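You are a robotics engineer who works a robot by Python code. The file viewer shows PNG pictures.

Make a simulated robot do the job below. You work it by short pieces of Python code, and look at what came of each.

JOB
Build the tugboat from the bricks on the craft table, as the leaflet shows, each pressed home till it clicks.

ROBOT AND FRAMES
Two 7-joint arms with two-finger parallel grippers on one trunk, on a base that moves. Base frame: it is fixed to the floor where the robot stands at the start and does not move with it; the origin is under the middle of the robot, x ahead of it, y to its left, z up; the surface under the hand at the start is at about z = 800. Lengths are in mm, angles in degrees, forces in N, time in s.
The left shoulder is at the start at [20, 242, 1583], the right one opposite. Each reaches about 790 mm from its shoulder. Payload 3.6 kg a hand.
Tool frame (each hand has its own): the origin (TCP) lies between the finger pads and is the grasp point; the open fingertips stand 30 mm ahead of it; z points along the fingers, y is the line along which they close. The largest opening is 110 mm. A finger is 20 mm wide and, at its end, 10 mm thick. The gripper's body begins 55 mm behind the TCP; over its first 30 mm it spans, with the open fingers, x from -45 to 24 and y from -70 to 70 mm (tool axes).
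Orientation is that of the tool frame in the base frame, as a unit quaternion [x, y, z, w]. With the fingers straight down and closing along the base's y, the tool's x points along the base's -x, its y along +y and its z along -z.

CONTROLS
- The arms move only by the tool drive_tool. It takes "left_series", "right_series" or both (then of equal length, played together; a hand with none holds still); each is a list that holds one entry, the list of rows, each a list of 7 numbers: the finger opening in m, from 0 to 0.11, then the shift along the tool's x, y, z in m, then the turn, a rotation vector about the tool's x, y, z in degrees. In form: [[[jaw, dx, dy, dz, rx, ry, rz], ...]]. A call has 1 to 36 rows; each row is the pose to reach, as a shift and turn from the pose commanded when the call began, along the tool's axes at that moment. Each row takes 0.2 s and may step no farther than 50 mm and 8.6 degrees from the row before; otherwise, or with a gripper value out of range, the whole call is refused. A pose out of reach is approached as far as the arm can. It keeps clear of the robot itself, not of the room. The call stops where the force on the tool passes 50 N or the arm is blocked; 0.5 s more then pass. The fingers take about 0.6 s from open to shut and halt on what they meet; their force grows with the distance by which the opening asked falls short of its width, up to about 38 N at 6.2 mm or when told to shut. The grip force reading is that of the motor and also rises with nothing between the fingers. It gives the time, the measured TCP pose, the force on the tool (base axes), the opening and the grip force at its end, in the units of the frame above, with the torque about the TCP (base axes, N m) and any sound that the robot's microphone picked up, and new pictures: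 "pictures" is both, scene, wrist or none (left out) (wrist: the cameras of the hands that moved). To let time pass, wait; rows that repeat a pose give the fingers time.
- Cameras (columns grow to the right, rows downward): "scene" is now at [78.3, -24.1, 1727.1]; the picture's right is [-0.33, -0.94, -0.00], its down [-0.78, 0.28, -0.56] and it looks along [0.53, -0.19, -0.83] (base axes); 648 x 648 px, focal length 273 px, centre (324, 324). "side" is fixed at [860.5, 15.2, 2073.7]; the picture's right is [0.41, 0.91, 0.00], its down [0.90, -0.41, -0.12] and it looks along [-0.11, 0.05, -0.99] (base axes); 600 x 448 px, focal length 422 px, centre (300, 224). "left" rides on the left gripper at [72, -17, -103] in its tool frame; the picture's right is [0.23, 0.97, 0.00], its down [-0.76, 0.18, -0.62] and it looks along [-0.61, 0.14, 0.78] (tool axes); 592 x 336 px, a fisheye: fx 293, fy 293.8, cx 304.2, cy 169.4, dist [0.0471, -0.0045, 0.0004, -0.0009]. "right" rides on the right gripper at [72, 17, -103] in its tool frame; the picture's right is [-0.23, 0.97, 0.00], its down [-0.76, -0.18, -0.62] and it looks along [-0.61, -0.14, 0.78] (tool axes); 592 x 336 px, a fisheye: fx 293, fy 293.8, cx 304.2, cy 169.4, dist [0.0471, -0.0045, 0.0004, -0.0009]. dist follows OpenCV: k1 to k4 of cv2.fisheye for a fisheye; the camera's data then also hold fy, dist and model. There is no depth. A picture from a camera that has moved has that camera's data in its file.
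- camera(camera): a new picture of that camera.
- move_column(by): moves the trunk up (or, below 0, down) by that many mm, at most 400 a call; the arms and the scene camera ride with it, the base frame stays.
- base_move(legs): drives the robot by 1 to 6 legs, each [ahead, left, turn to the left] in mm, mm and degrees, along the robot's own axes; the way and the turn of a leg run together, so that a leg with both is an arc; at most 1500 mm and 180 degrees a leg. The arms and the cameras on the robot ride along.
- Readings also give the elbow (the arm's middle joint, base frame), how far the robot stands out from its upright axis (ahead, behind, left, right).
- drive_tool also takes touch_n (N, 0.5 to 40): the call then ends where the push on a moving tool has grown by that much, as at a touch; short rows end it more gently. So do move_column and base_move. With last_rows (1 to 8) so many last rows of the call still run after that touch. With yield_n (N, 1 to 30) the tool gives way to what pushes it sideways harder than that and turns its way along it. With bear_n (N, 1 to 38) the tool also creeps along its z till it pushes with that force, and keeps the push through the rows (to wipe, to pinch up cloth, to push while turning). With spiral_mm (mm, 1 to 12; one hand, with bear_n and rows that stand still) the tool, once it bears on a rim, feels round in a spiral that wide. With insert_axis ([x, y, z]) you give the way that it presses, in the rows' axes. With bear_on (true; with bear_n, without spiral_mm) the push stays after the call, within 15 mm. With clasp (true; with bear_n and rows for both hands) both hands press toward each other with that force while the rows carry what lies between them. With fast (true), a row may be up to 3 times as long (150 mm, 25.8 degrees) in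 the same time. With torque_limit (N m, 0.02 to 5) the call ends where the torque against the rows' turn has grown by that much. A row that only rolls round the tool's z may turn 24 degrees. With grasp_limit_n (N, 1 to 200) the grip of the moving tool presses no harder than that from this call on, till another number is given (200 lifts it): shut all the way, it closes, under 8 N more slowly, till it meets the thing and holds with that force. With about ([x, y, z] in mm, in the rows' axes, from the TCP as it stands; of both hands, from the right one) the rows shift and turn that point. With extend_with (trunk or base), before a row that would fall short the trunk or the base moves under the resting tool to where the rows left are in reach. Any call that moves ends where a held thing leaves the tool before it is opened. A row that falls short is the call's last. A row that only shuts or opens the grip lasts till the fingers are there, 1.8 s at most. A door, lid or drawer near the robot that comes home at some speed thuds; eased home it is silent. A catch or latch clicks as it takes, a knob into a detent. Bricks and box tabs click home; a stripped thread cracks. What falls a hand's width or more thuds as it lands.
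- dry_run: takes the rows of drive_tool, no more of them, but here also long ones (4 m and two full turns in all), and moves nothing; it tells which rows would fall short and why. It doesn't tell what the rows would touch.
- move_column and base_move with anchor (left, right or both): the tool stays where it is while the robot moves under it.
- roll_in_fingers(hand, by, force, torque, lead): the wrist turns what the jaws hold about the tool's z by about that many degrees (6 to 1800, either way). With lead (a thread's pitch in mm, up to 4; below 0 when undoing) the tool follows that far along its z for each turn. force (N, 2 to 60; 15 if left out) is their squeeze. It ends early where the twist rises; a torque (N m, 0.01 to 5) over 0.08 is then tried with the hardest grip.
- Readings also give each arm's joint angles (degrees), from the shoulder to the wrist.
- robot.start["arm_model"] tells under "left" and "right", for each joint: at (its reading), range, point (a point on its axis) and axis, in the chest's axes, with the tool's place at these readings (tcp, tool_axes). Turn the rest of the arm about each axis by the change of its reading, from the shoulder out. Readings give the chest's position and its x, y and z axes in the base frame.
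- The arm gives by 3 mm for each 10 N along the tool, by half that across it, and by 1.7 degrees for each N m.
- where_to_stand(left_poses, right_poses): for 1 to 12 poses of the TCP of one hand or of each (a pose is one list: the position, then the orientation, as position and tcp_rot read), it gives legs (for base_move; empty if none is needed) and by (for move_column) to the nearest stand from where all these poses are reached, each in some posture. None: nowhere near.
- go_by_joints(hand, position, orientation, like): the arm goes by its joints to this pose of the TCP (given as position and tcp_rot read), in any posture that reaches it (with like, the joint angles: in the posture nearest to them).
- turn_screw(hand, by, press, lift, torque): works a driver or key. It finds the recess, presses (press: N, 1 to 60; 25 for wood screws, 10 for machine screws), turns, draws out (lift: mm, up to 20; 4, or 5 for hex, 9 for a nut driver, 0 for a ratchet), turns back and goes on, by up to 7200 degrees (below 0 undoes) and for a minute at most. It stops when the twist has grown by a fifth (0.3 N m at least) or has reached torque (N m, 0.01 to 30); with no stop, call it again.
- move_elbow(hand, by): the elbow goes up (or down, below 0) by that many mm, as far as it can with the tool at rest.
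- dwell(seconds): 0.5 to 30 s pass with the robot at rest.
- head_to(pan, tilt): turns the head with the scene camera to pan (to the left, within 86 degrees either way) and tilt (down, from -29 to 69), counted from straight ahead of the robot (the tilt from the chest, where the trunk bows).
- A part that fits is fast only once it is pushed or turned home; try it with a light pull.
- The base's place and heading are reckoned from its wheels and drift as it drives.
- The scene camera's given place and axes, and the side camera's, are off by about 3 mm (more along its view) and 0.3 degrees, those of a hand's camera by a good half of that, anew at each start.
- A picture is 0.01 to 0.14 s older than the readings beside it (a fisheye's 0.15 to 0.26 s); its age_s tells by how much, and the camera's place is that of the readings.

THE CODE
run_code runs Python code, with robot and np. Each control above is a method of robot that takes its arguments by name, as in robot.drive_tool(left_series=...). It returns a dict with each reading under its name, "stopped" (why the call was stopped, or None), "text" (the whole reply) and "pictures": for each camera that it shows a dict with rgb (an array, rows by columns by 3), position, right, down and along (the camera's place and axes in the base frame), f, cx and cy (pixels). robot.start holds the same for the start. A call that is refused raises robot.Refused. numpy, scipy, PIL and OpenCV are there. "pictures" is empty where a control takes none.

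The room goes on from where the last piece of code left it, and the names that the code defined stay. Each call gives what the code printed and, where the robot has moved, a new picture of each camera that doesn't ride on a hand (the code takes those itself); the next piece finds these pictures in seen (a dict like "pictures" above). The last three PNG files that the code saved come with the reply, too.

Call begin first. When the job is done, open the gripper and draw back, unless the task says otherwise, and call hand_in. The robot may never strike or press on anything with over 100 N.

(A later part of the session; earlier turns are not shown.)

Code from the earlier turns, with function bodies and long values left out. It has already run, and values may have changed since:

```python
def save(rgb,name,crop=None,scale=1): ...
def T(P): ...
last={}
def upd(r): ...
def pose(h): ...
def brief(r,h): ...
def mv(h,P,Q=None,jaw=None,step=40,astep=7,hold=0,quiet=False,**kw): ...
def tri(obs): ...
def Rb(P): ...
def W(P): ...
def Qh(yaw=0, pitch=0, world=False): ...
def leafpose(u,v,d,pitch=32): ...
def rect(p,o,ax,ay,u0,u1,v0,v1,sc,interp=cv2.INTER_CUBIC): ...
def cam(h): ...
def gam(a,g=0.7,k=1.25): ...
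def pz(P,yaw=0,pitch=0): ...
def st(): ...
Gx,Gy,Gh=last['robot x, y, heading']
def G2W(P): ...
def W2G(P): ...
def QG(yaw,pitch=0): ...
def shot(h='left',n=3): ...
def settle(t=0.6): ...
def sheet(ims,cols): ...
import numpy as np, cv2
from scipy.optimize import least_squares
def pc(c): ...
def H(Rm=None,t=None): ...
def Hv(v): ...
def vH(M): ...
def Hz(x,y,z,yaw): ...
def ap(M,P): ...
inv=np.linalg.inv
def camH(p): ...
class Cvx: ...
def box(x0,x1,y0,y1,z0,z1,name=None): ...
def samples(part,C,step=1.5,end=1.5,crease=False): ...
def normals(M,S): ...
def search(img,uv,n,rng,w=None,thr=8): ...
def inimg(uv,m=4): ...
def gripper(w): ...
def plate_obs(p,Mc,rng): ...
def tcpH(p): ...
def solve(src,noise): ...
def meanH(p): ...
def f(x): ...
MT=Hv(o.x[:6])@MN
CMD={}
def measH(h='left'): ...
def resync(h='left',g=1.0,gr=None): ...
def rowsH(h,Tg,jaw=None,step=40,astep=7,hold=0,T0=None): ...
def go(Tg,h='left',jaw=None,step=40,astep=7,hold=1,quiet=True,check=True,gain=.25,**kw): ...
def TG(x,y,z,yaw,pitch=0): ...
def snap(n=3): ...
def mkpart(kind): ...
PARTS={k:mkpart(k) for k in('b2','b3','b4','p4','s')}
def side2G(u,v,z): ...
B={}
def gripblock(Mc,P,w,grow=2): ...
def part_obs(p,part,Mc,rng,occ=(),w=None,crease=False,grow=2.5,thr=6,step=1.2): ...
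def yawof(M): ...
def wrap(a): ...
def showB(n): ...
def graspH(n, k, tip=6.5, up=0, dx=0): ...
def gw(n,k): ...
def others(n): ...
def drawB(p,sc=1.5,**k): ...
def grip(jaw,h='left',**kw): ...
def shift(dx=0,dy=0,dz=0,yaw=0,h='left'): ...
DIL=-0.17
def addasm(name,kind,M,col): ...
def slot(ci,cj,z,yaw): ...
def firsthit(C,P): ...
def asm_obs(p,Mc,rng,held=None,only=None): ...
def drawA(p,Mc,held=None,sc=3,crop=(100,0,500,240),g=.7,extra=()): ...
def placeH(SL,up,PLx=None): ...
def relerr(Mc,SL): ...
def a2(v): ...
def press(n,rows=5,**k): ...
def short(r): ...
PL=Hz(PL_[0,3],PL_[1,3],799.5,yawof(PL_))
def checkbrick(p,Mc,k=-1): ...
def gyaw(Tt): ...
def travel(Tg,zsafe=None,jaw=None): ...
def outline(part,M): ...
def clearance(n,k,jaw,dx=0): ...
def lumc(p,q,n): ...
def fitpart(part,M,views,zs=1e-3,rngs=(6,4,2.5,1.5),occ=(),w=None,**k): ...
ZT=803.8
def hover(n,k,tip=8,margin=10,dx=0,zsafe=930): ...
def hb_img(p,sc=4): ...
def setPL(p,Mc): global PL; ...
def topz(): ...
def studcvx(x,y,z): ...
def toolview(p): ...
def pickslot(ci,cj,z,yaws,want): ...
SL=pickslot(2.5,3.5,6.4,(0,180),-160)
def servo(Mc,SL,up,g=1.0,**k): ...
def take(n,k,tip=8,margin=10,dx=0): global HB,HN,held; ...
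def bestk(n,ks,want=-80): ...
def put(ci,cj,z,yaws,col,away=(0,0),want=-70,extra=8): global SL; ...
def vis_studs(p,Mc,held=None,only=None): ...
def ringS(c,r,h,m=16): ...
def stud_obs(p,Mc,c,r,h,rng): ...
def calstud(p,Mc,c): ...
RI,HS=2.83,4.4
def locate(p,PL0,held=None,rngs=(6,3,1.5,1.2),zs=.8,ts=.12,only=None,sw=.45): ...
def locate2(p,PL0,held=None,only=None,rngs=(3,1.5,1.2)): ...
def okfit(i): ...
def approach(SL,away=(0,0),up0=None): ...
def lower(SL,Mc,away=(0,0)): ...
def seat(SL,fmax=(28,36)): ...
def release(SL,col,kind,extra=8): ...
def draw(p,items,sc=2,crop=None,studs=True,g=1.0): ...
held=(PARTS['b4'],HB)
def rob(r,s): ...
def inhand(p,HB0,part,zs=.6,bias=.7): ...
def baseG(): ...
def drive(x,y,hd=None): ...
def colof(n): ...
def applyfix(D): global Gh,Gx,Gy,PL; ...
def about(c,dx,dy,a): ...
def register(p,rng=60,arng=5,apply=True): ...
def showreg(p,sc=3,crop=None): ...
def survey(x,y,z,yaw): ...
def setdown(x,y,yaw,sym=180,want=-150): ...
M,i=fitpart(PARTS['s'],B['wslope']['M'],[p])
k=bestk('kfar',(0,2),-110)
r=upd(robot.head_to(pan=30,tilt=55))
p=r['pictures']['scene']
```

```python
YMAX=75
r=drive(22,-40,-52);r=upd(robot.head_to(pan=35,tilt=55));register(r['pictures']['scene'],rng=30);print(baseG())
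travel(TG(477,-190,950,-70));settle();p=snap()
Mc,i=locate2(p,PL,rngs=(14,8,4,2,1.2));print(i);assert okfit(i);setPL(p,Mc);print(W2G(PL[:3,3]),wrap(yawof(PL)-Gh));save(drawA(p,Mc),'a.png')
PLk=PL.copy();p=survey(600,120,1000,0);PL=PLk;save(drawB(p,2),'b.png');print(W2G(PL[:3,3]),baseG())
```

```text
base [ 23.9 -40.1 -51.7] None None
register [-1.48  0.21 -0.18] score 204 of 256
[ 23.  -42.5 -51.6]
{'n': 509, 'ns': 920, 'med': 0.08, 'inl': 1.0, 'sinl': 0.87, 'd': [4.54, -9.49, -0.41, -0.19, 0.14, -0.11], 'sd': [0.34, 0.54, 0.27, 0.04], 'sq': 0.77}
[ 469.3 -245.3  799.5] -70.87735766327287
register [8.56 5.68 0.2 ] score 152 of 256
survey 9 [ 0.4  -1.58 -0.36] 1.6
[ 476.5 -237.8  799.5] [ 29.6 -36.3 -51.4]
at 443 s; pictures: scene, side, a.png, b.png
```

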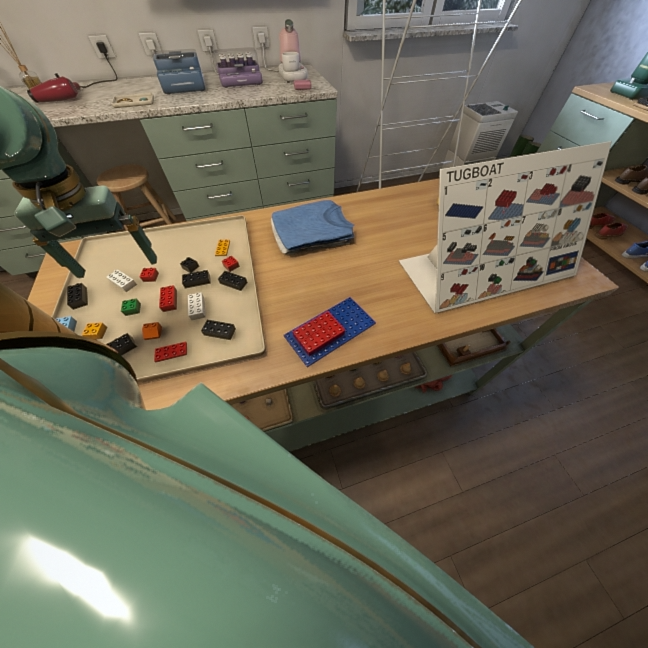

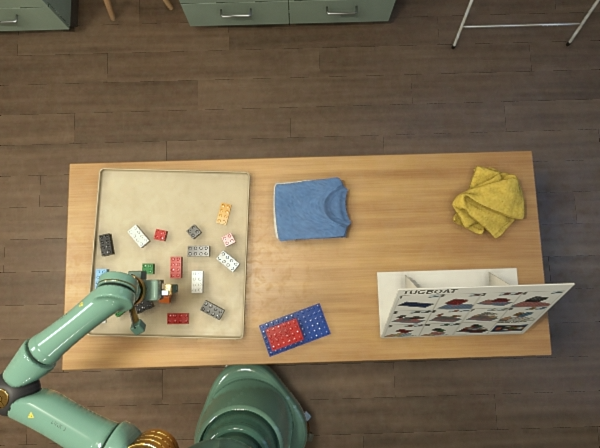

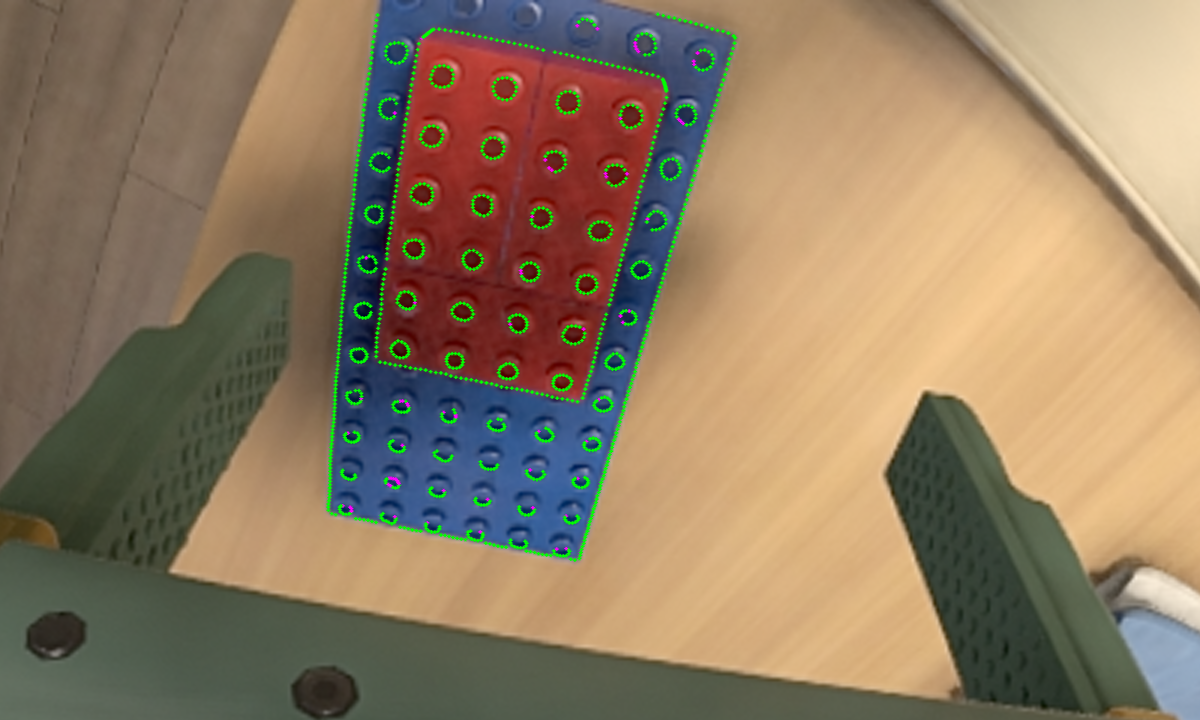

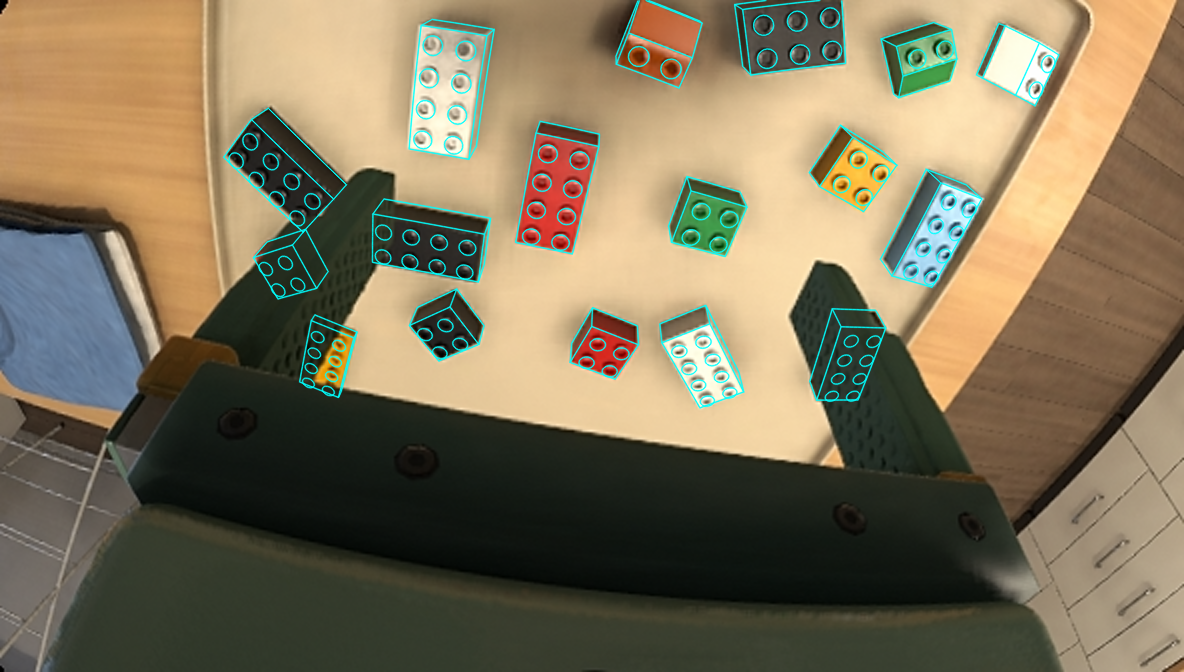

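```python
def put(ci,cj,z,yaws,col,away=(0,0),want=-70,extra=8,slide=None):
    global SL,PL
    SL=pickslot(ci,cj,z,yaws,want);print('place yaw',round(gyaw(placeH(SL,0)),1))
    p,Mc=approach(SL,away);p,Mc=lower(SL,Mc,away);im=drawA(p,Mc,held);save(im,'b.png')
    e=relerr(Mc,SL);assert np.hypot(*e[:2])<.8
    if seat(SL):
        if slide is not None:
            d=G2W([*slide,0])[:2]-PL[:2,3];r=go(shift(*d,0),step=4,touch_n=8);print('slid',d,r['stopped'],r['left_contact_force']);PL=Hz(*d,0,0)@PL
        save(np.vstack([im,release(SL,col,held[0]['kind'],extra)]),'b.png');return True
    return False
def fetch(n,ks,want=-80,**kw):
    k=bestk(n,ks,want);hover(n,k,**{a:b for a,b in kw.items() if a in('tip','margin','dx')});p=take(n,k,**kw);save(hb_img(p,3),'a.png')
fetch('rfar',(1,3))
put(7.5,2.5,6.4,(90,270),'r',(1.5,0),slide=(483.5,-256))
```

```text
hover rfar {'n': 173, 'med': 0.14, 'inl': 1.0, 'd': [1.64, 0.54, -0.0, 0.18]} [126.5, 112.6, -125.8, 104.3, 107.9, -99.4, -12.5]
clear (23.0, 'kfar')
grip 62.6 38.1 [0.6, 0.3, 1.6] 39.4
in hand [ 0.94 -0.28 38.06] {'n': 110, 'ns': 128, 'inl': 1.0, 'sinl': 0.67, 'd': [0.28, -0.94, -1.36, 0.21]} 62.6
place yaw -70.9
above {'n': 158, 'ns': 189, 'med': 0.06, 'inl': 1.0, 'sinl': 0.8, 'd': [-0.84, -0.45, 0.02, 0.04, 0.01, -0.05], 'sd': [0.35, 0.43, 0.18, 0.11], 'sq': 0.79} [-1.63  2.87 32.46 -0.09 -0.13  0.06]
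above [-0.05  1.66 31.72 -0.34 -0.14  0.12]
 low [ 0.24  1.74  6.65 -0.33 -0.17  0.16] 159 0.99 0.76 [0.27, 0.28, 0.16, 0.07] [-0.5, 0.8, -1.0]
 low [-0.22  1.01  6.95 -0.35 -0.15  0.16] 159 0.99 0.75 [0.27, 0.28, 0.16, 0.07] [0.1, -0.8, -0.6]
 low [-0.07  0.19  6.59 -0.15 -0.19 -0.35] 126 0.99 0.55 [0.3, 0.3, 0.15, 0.09] [0.5, 1.6, -0.3]
 touch [-0.03  0.3   3.59 -0.08 -0.16  0.09] [1.1, 0.1, 4.9] None
 press 28 [-0.01  0.26  0.02 -0.08  0.1   0.14] [-1.2, -4.7, 27.0] [-0.16, 0.16, 0.02] click None
CLICK [None, 'click', None] [0.9, -1.2, -0.2]
slid [ 3.1 19.5] None [0.0, 0.0, 2.1]
 open 71.5 [-0.7, -0.3, -0.5] None
 after {'n': 207, 'ns': 351, 'med': 0.05, 'inl': 1.0, 'sinl': 0.9, 'd': [-0.69, 0.82, -0.09, -0.0, 0.23, -0.17], 'sd': [0.38, 0.4, 0.22, 0.06], 'sq': 0.9} brick {'n': 98, 'med': 0.11, 'inl': 0.96, 'd': [0.04, 0.13, -0.08, -0.14]} None plate [ 483.93 -256.04] -71.12
at 475 s; pictures: scene, side, a.png, b.png
```

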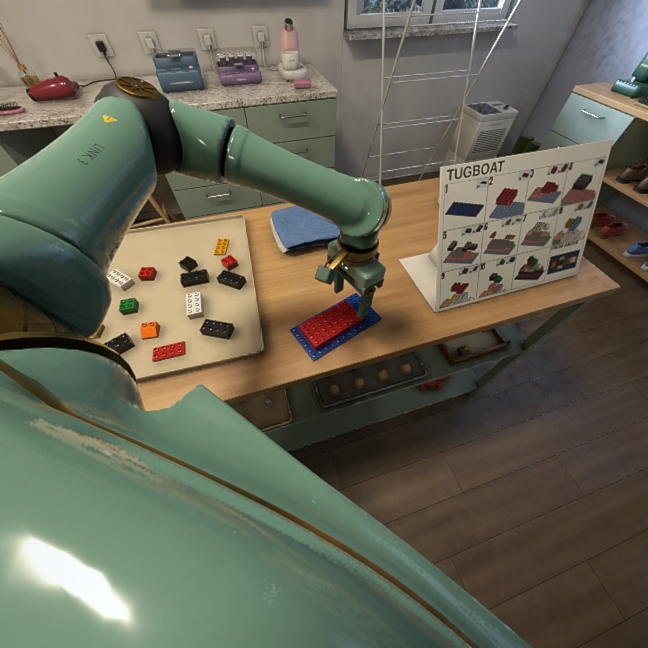

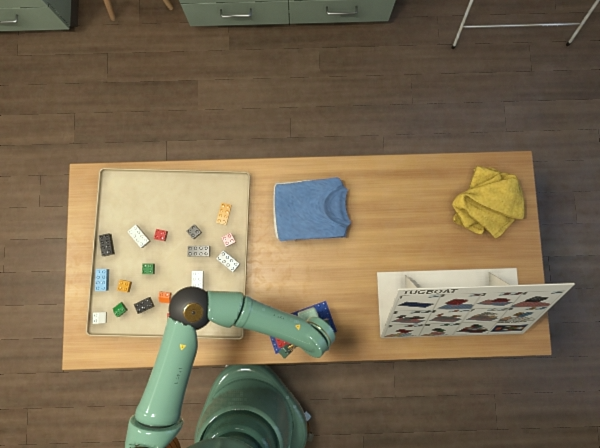

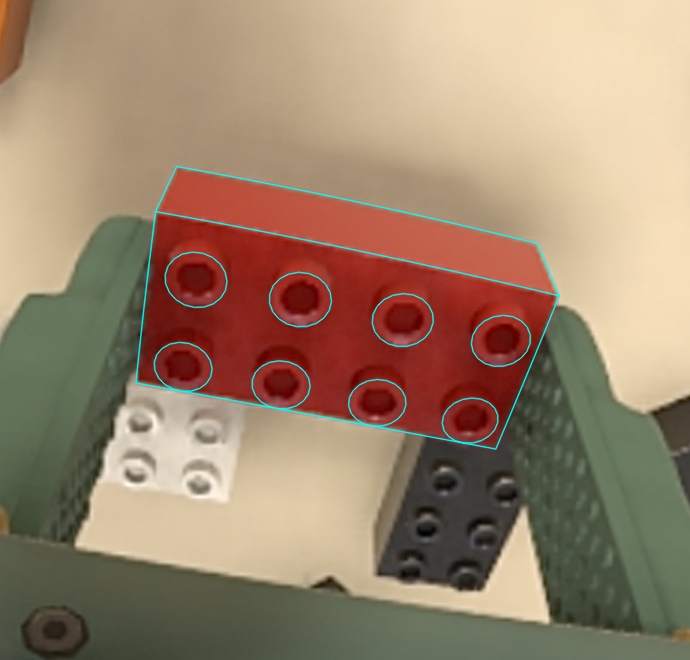

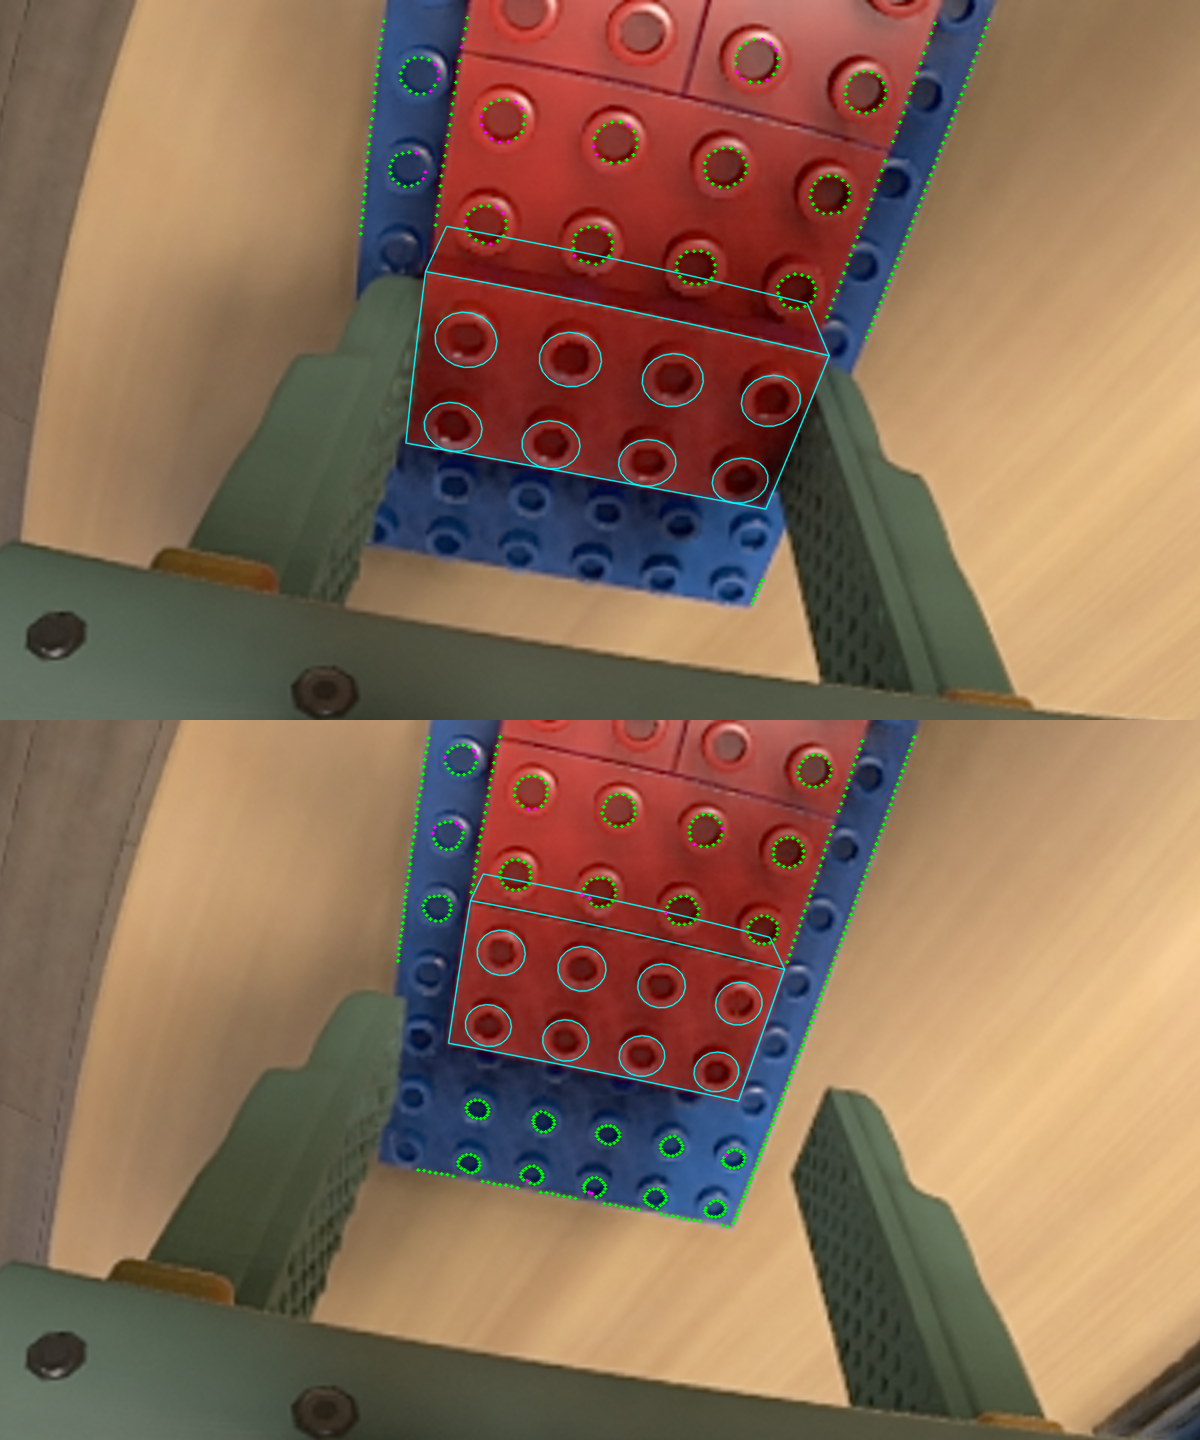

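```python
def elbow(zt=1170):
    d=zt-last['left_elbow'][2]
    if abs(d)>35:
        r=upd(robot.move_elbow(hand='left',by=float(d)));resync(g=.5);print('elbow',r['left_elbow'][2],r['left_joint angles'],r['stopped'])
go(shift(dz=40));print(last['left_elbow'],last['left_joint angles']);elbow()
fetch('r2b',(0,1,2,3))
put(9.5,2.5,6.4,(0,90,180,270),'r',(1.5,0))
```

```text
[933.6, -249.5, 1200.9] [108.2, 42.6, -111.8, 104.7, 118.1, -87.0, 66.0]
hover r2b {'n': 122, 'med': 0.16, 'inl': 0.98, 'd': [-0.7, -1.77, -0.0, 0.11]} [99.7, 75.9, -110.7, 79.4, 118.0, -83.4, 14.5]
clear (10.6, 'kright')
grip 30.4 37.9 [-0.8, 0.9, -0.4] 38.7
in hand [-0.88 -0.29 37.75] {'n': 54, 'ns': 58, 'inl': 1.0, 'sinl': 0.67, 'd': [0.88, -0.29, -1.05, -0.33]} 30.4
place yaw -70.8
above {'n': 187, 'ns': 208, 'med': 0.06, 'inl': 1.0, 'sinl': 0.86, 'd': [0.0, -0.43, -0.14, 0.01, 0.03, -0.0], 'sd': [0.43, 0.27, 0.2, 0.08], 'sq': 0.86} [ 2.74  1.73 31.68 -0.13  0.11  0.24]
above [ 1.92 -0.12 31.38 -0.14  0.14 -0.24]
 low [ 1.95 -0.41  7.08  0.05  0.13  0.12] 172 1.0 0.74 [0.51, 0.27, 0.21, 0.07] [-0.3, -0.2, -1.1]
 low [0.09 0.17 6.56 0.06 0.14 0.13] 175 0.99 0.77 [0.52, 0.27, 0.22, 0.08] [0.3, 0.6, -0.2]
 touch [ 0.3  -0.02  3.05  0.07 -0.    0.1 ] [-1.1, 1.1, 6.3] None
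 press 28 [ 0.36 -0.03 -0.1   0.05  0.04  0.07] [-1.8, -5.0, 28.7] [-0.23, 0.05, 0.02] click None
CLICK [None, 'click', None] [0.3, 0.8, 1.0]
 open 39.4 [0.0, 0.1, -0.4] None
 after {'n': 186, 'ns': 239, 'med': 0.06, 'inl': 1.0, 'sinl': 0.9, 'd': [-1.47, 1.07, -0.42, 0.11, 0.27, -0.24], 'sd': [0.45, 0.43, 0.24, 0.09], 'sq': 0.9} brick {'n': 78, 'med': 0.08, 'inl': 0.99, 'd': [0.02, -0.02, 0.06, 0.02]} None plate [ 483.88 -255.35] -70.98
at 502 s; pictures: scene, side, a.png, b.png
```

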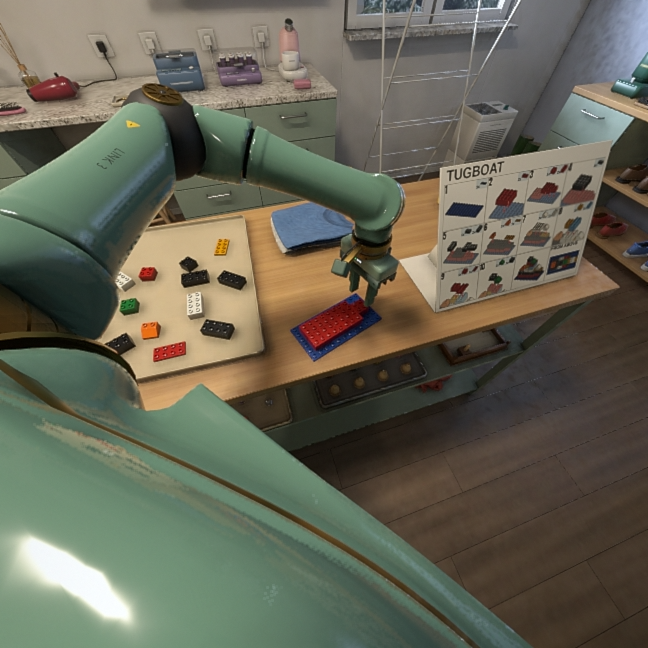

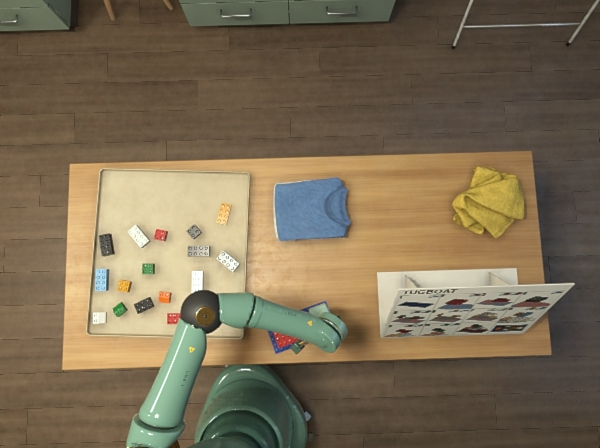

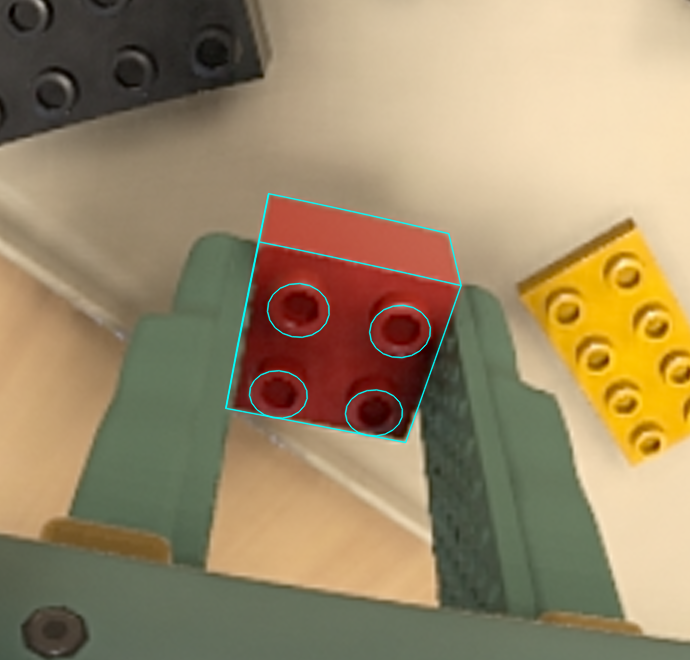

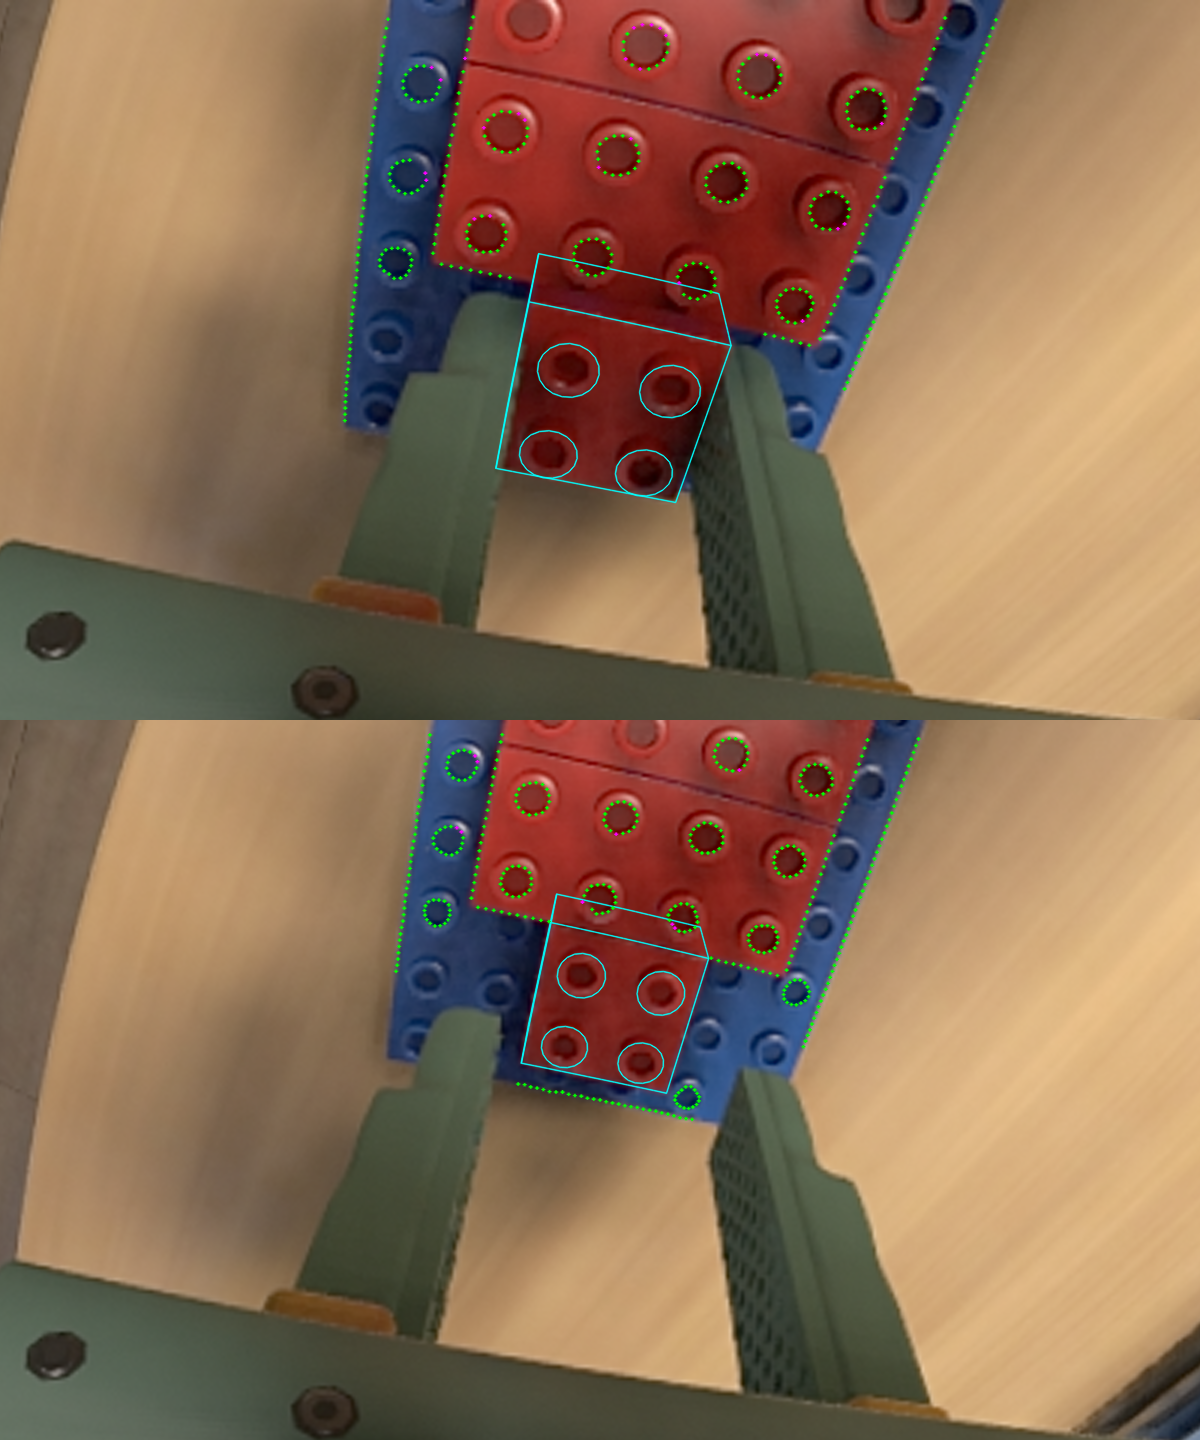

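```python
fetch('kright',(0,2))
put(4.5,1.5,25.6,(0,180),'k')
```

```text
hover kright {'n': 161, 'med': 0.1, 'inl': 1.0, 'd': [0.84, -2.34, 0.0, -0.03]} [93.9, 83.3, -102.8, 98.0, 111.7, -86.4, -37.7]
clear (21.3, 'rim')
grip 30.3 38.0 [-0.3, 0.0, 1.3] 38.9
in hand [ 1.25 -0.36 37.51] {'n': 90, 'ns': 112, 'inl': 1.0, 'sinl': 0.71, 'd': [-1.25, -0.36, -0.81, 0.19]} 30.3
place yaw -71.2
above {'n': 171, 'ns': 124, 'med': 0.07, 'inl': 0.96, 'sinl': 0.85, 'd': [-1.91, 0.3, -0.15, -0.29, 0.75, -0.34], 'sd': [0.99, 0.48, 0.33, 0.15], 'sq': 0.82} [ 0.23 -0.27 15.15  0.28  0.81  0.23]
Traceback (most recent call last):
  File "code51", line 3, in <module>
    put(4.5,1.5,25.6,(0,180),'k')
    ~~~^^^^^^^^^^^^^^^^^^^^^^^^^^
  File "code49", line 5, in put
    p,Mc=approach(SL,away);p,Mc=lower(SL,Mc,away);im=drawA(p,Mc,held);save(im,'b.png')
         ~~~~~~~~^^^^^^^^^
  File "code40", line 15, in approach
    p=snap();Mc,i=locate2(p,PL,held,rngs=(5,3,1.5,1.2));print('above',i,a2(relerr(Mc,SL)));save(drawA(p,Mc,held),'b.png');assert okfit(i);setPL(p,Mc)
                                                                                                                                 ~~~~~^^^
AssertionError
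at 517 s; pictures: scene, side, a.png, b.png
```

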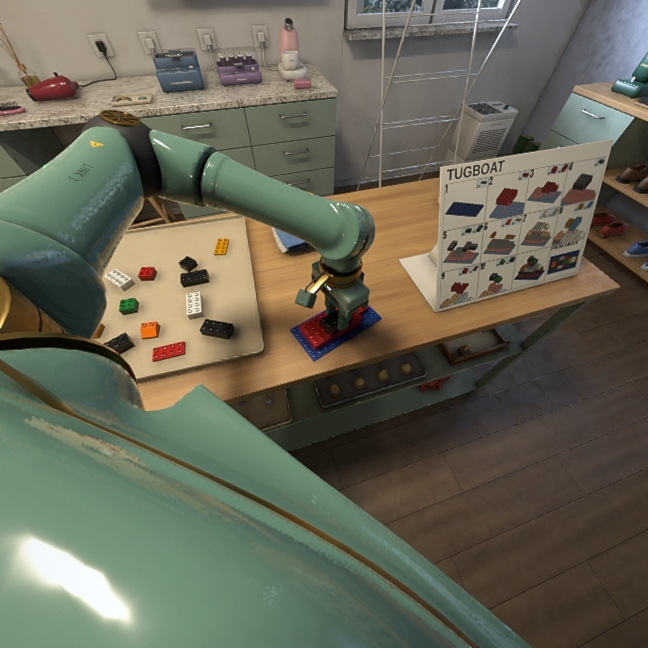

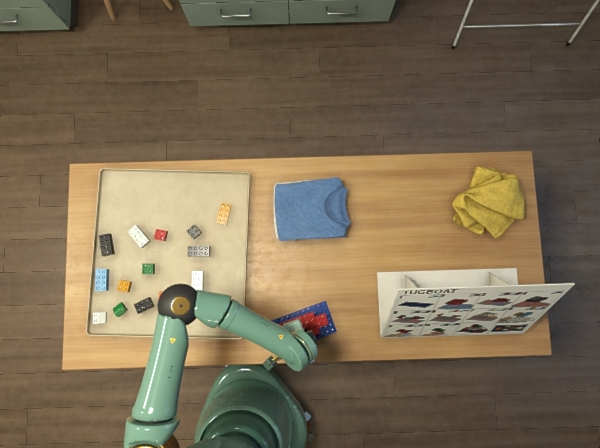

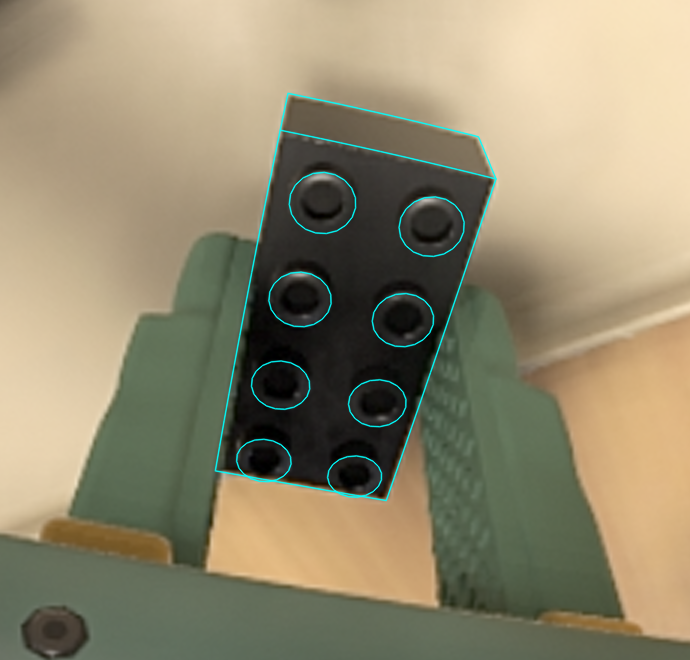

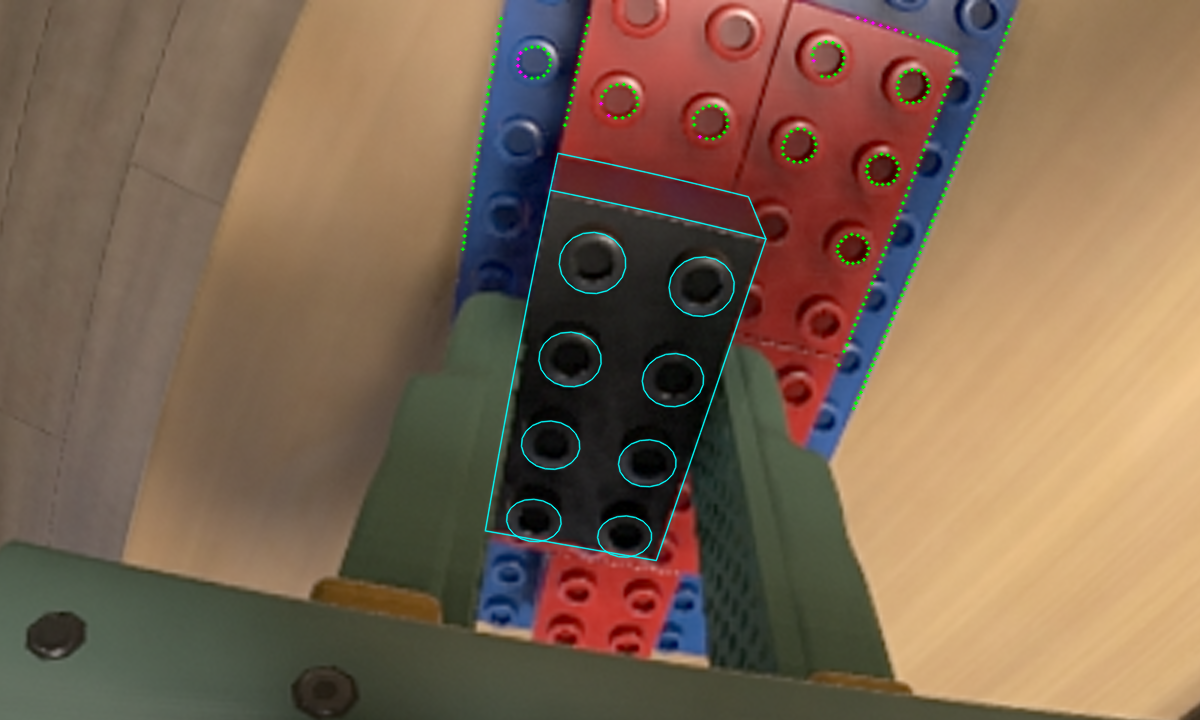

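```python
def gripblock(Mc,P,w,grow=2):
    Pt=ap(MT@Mc,P);C=MT[:3,3];uv=pc(ap(Mc,P))
    return np.any([g.blocks(C,Pt,grow) for g in gripper(w)[:2]],0)|((uv[:,1]>181+(uv[:,0]-102)*60/393-4)&(uv[:,0]>50))
def locate(p,PL0,held=None,rngs=(6,3,1.5,1.2),zs=.8,ts=.15,only=None,sw=.45):
    x=np.zeros(6);Ci=inv(p['C'])
    def mk(x): return Hv(np.r_[0,0,0,Ci[:3,:3]@[x[4],x[5],0]])@Ci@PL0@Hz(*x[:4])
    for rng in list(rngs)+[1.0]:
        S,q,n,lum,own=asm_obs(p,mk(x),max(rng,1.2),held,only);lum=lumc(p,q,n);wt=np.ones(len(S));ne=len(S)
        c=vis_studs(p,mk(x),held,only)
        if len(c):
            S2,q2,n2=stud_obs(p,mk(x),c,RI,HS,min(rng,3.5))
            S,q,n=np.vstack([S,S2]),np.vstack([q,q2]),np.vstack([n,n2]);lum=np.r_[lum,np.zeros(len(S2))];wt=np.r_[wt,np.full(len(S2),sw if rng<2 else .25)]
        res=lambda x:((pc(ap(mk(x),S[:,:3]))-q)*n).sum(1)+DIL*lum
        f=lambda x:np.r_[rob(res(x)*wt,max(.25,rng/5)),x[2]/zs*.6,x[4:]/ts*.6,x[[0,1,3]]*.1]
        o=least_squares(f,x);x=o.x
    r=res(x);cov=inv(o.jac.T@o.jac)*.6**2
    p['pts']=(q,r,own)
    return mk(x),dict(n=ne,ns=len(r)-ne,med=round(float(np.median(np.abs(r[:ne]))),2),inl=round(float(np.mean(np.abs(r[:ne])<.6)),2),sinl=round(float(np.mean(np.abs(r[ne:])<.5)),2) if len(r)>ne else 0,d=[round(v,2) for v in x.tolist()],sd=[round(v,2) for v in np.sqrt(np.diag(cov))[:4].tolist()])
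p=snap();Mc,i=locate2(p,PL,held);print(i,a2(relerr(Mc,SL)));save(drawA(p,Mc,held),'a.png')
if okfit(i): put(4.5,1.5,25.6,(0,180),'k')
```

```text
{'n': 179, 'ns': 166, 'med': 0.06, 'inl': 0.94, 'sinl': 0.77, 'd': [0.0, 0.18, 0.33, -0.04, 0.09, -0.13], 'sd': [0.35, 0.31, 0.2, 0.07], 'sq': 0.8} [-0.09 -0.32 15.49  0.19  0.12 -0.02]
place yaw -71.2
above {'n': 180, 'ns': 168, 'med': 0.07, 'inl': 0.95, 'sinl': 0.7, 'd': [0.54, -0.27, -0.0, -0.05, 0.07, -0.1], 'sd': [0.36, 0.31, 0.19, 0.07], 'sq': 0.67} [-1.18  0.04 15.97  0.15 -0.    0.03]
above [ 0.29  0.56 15.59  0.17  0.01  0.06]
 low [ 0.14 -0.4   7.11  0.18 -0.02  0.04] 173 0.94 0.75 [0.36, 0.3, 0.19, 0.09] [-0.4, -0.2, -0.2]
 touch [ 0.08 -0.14  3.71  0.23 -0.02  0.01] [-1.3, 1.0, 3.3] None
 press 28 [ 0.14 -0.15  0.27  0.17 -0.16 -0.02] [-2.6, -2.9, 28.1] [-0.05, 0.04, -0.01] click None
CLICK [None, 'click', None] [-0.7, 1.1, 3.5]
 open 39.2 [0.0, -1.0, 1.1] None
 after {'n': 238, 'ns': 395, 'med': 0.06, 'inl': 0.98, 'sinl': 0.92, 'd': [-0.94, -0.26, 0.02, 0.01, 0.18, -0.11], 'sd': [0.28, 0.35, 0.2, 0.05], 'sq': 0.87} brick {'n': 74, 'med': 0.12, 'inl': 0.96, 'd': [0.33, -0.22, -0.34, -0.15]} None plate [ 483.27 -256.05] -70.99
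at 530 s; pictures: scene, side, a.png, b.png
```

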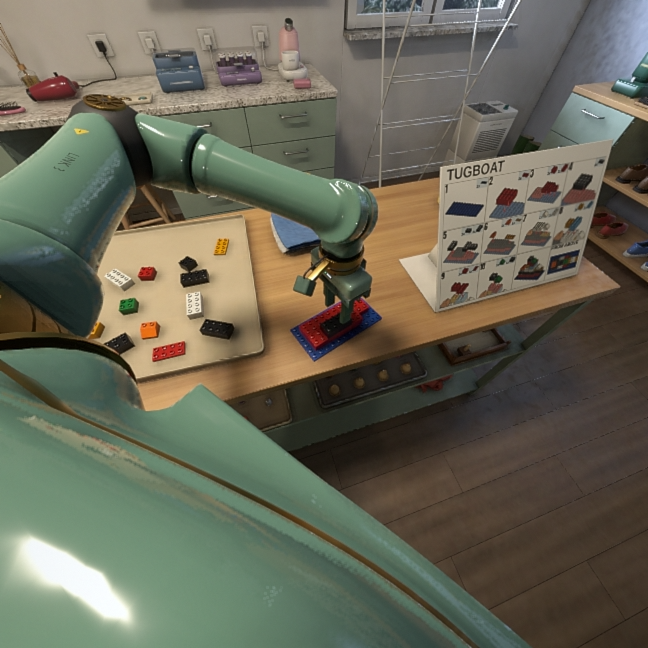

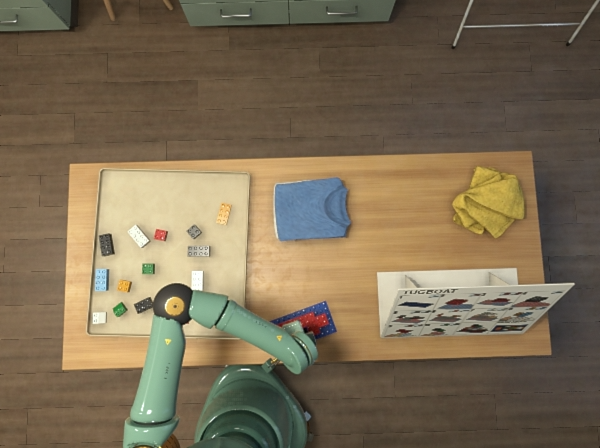

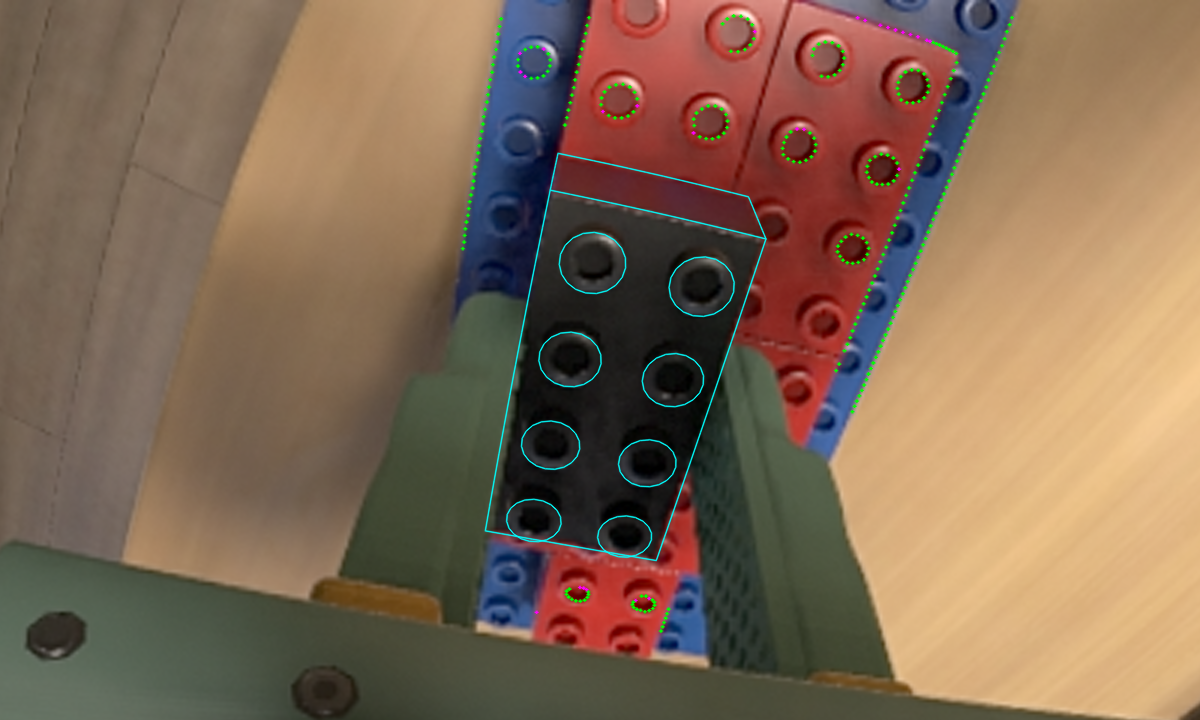

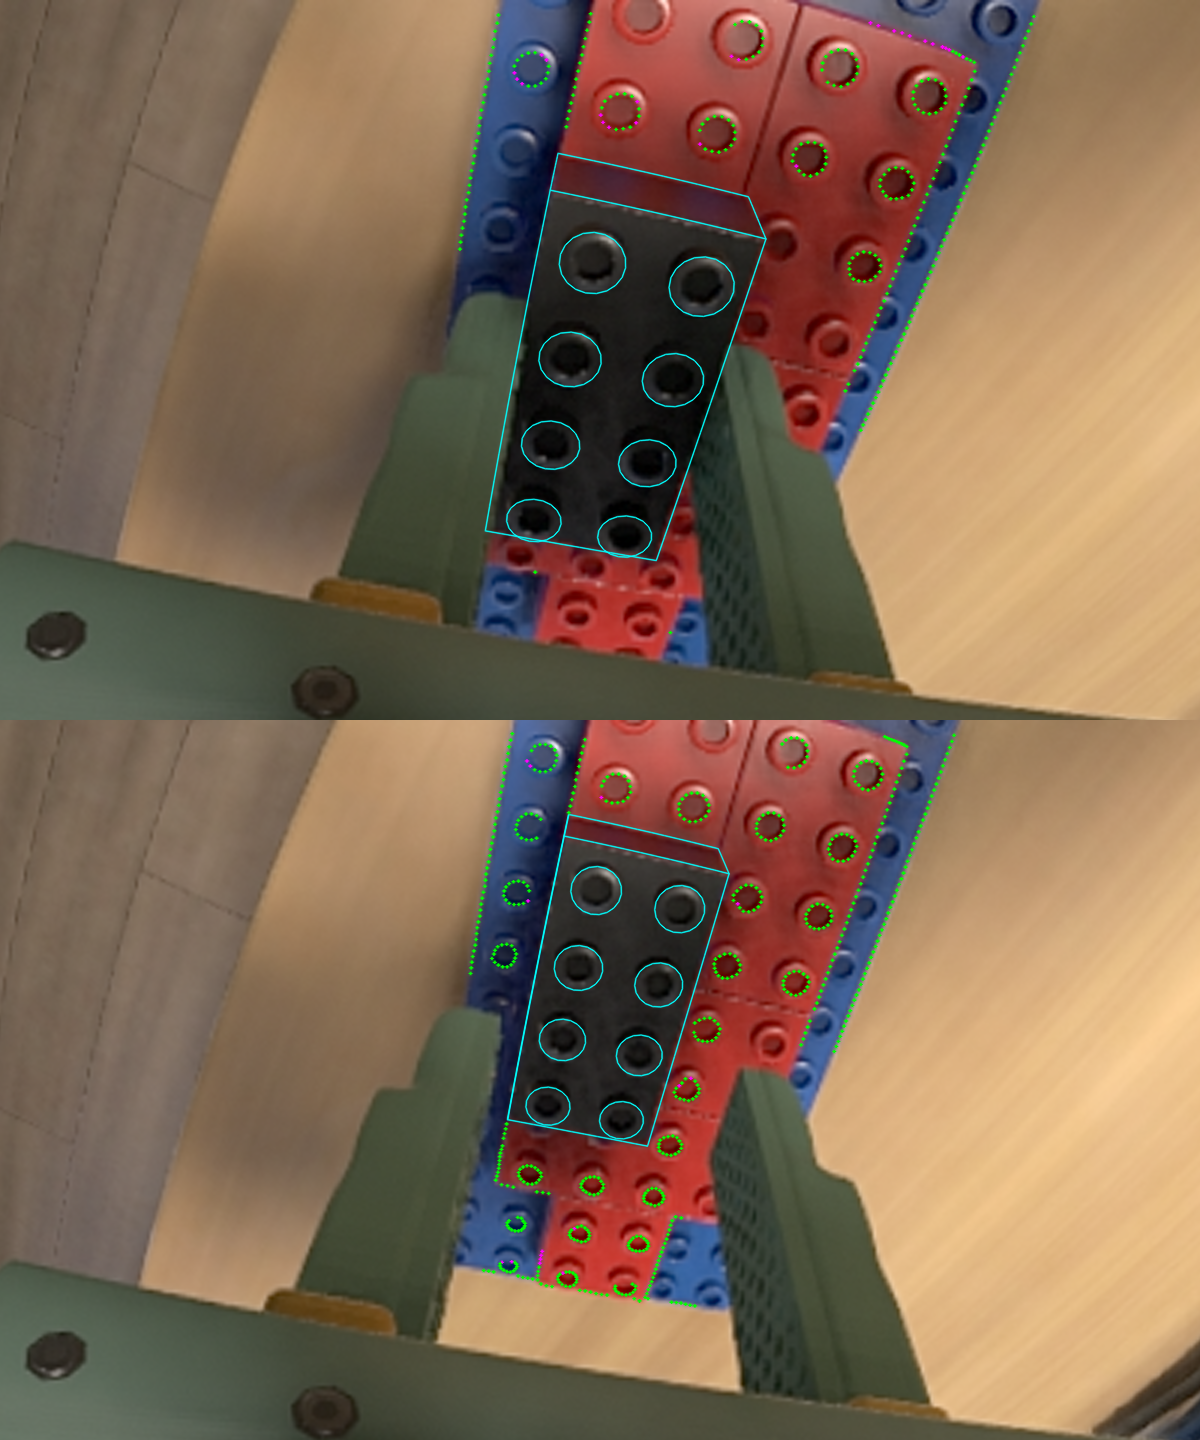

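```python
_drawA=drawA
def drawA(p,Mc,held=None,sc=2,crop=(120,0,480,240),g=.7,extra=()): return _drawA(p,Mc,held,sc,crop,g,extra)
def put(ci,cj,z,yaws,col,away=(0,0),want=-70,extra=8):
    global SL,PL
    SL=pickslot(ci,cj,z,yaws,want);print('place yaw',round(gyaw(placeH(SL,0)),1))
    p,Mc=approach(SL,away);p,Mc=lower(SL,Mc,away);im=drawA(p,Mc,held);save(im,'b.png')
    e=relerr(Mc,SL);assert np.hypot(*e[:2])<.8
    if seat(SL):
        save(np.hstack([im,release(SL,col,held[0]['kind'],extra)]),'b.png');return True
    return False
def fetch(n,ks,want=-80,**kw):
    k=bestk(n,ks,want);hover(n,k,zsafe=max(930,topz()+50),**{a:b for a,b in kw.items() if a in('tip','margin','dx')});p=take(n,k,**kw);save(hb_img(p,2),'a.png')
fetch('knear',(1,3),want=-60)
put(4.5,3.5,25.6,(0,180),'k',(0,1.5),want=-160)
```

```text
hover knear {'n': 171, 'med': 0.09, 'inl': 1.0, 'd': [-0.01, -0.66, -0.0, 0.33]} [98.1, 100.8, -111.8, 132.7, 99.9, -87.2, 82.8]
clear (20.7, 'wfar')
grip 62.5 38.4 [-0.5, 0.5, 0.0] 38.0
in hand [-0.43 -0.24 37.29] {'n': 108, 'ns': 121, 'inl': 1.0, 'sinl': 0.69, 'd': [0.24, 0.43, -0.59, 0.22]} 62.5
place yaw -161.2
above {'n': 387, 'ns': 267, 'med': 0.08, 'inl': 1.0, 'sinl': 0.68, 'd': [-0.56, 0.82, -0.27, 0.17, 0.04, -0.12], 'sd': [0.32, 0.41, 0.2, 0.04], 'sq': 0.67} [-0.03 -1.28 30.85 -0.21 -0.03 -0.1 ]
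 low [ 0.5  -1.36  7.26 -0.11  0.02 -0.08] 367 1.0 0.57 [0.22, 0.36, 0.19, 0.04] [-0.4, -1.2, -0.2]
 low [-0.16 -0.05  7.78 -0.13 -0.   -0.07] 366 1.0 0.56 [0.23, 0.36, 0.19, 0.04] [-0.2, 0.9, 0.0]
 touch [-0.07 -0.23  3.32 -0.18 -0.02 -0.2 ] [0.0, -1.4, 3.9] None
 press 28 [-0.07 -0.2   0.03 -0.24 -0.04 -0.2 ] [-2.7, -4.8, 27.7] [-0.33, 0.05, 0.04] click None
CLICK [None, 'click', None] [0.1, 0.8, 0.6]
 open 71.5 [0.4, -0.4, -0.5] None
 after {'n': 419, 'ns': 403, 'med': 0.09, 'inl': 1.0, 'sinl': 0.76, 'd': [-0.67, 0.63, -0.4, 0.03, 0.06, -0.15], 'sd': [0.26, 0.4, 0.18, 0.04], 'sq': 0.74} brick {'n': 70, 'med': 0.11, 'inl': 0.97, 'd': [-0.13, 0.48, -0.36, 0.16]} None plate [ 483.26 -256.29] -70.76
at 558 s; pictures: scene, side, a.png, b.png
```

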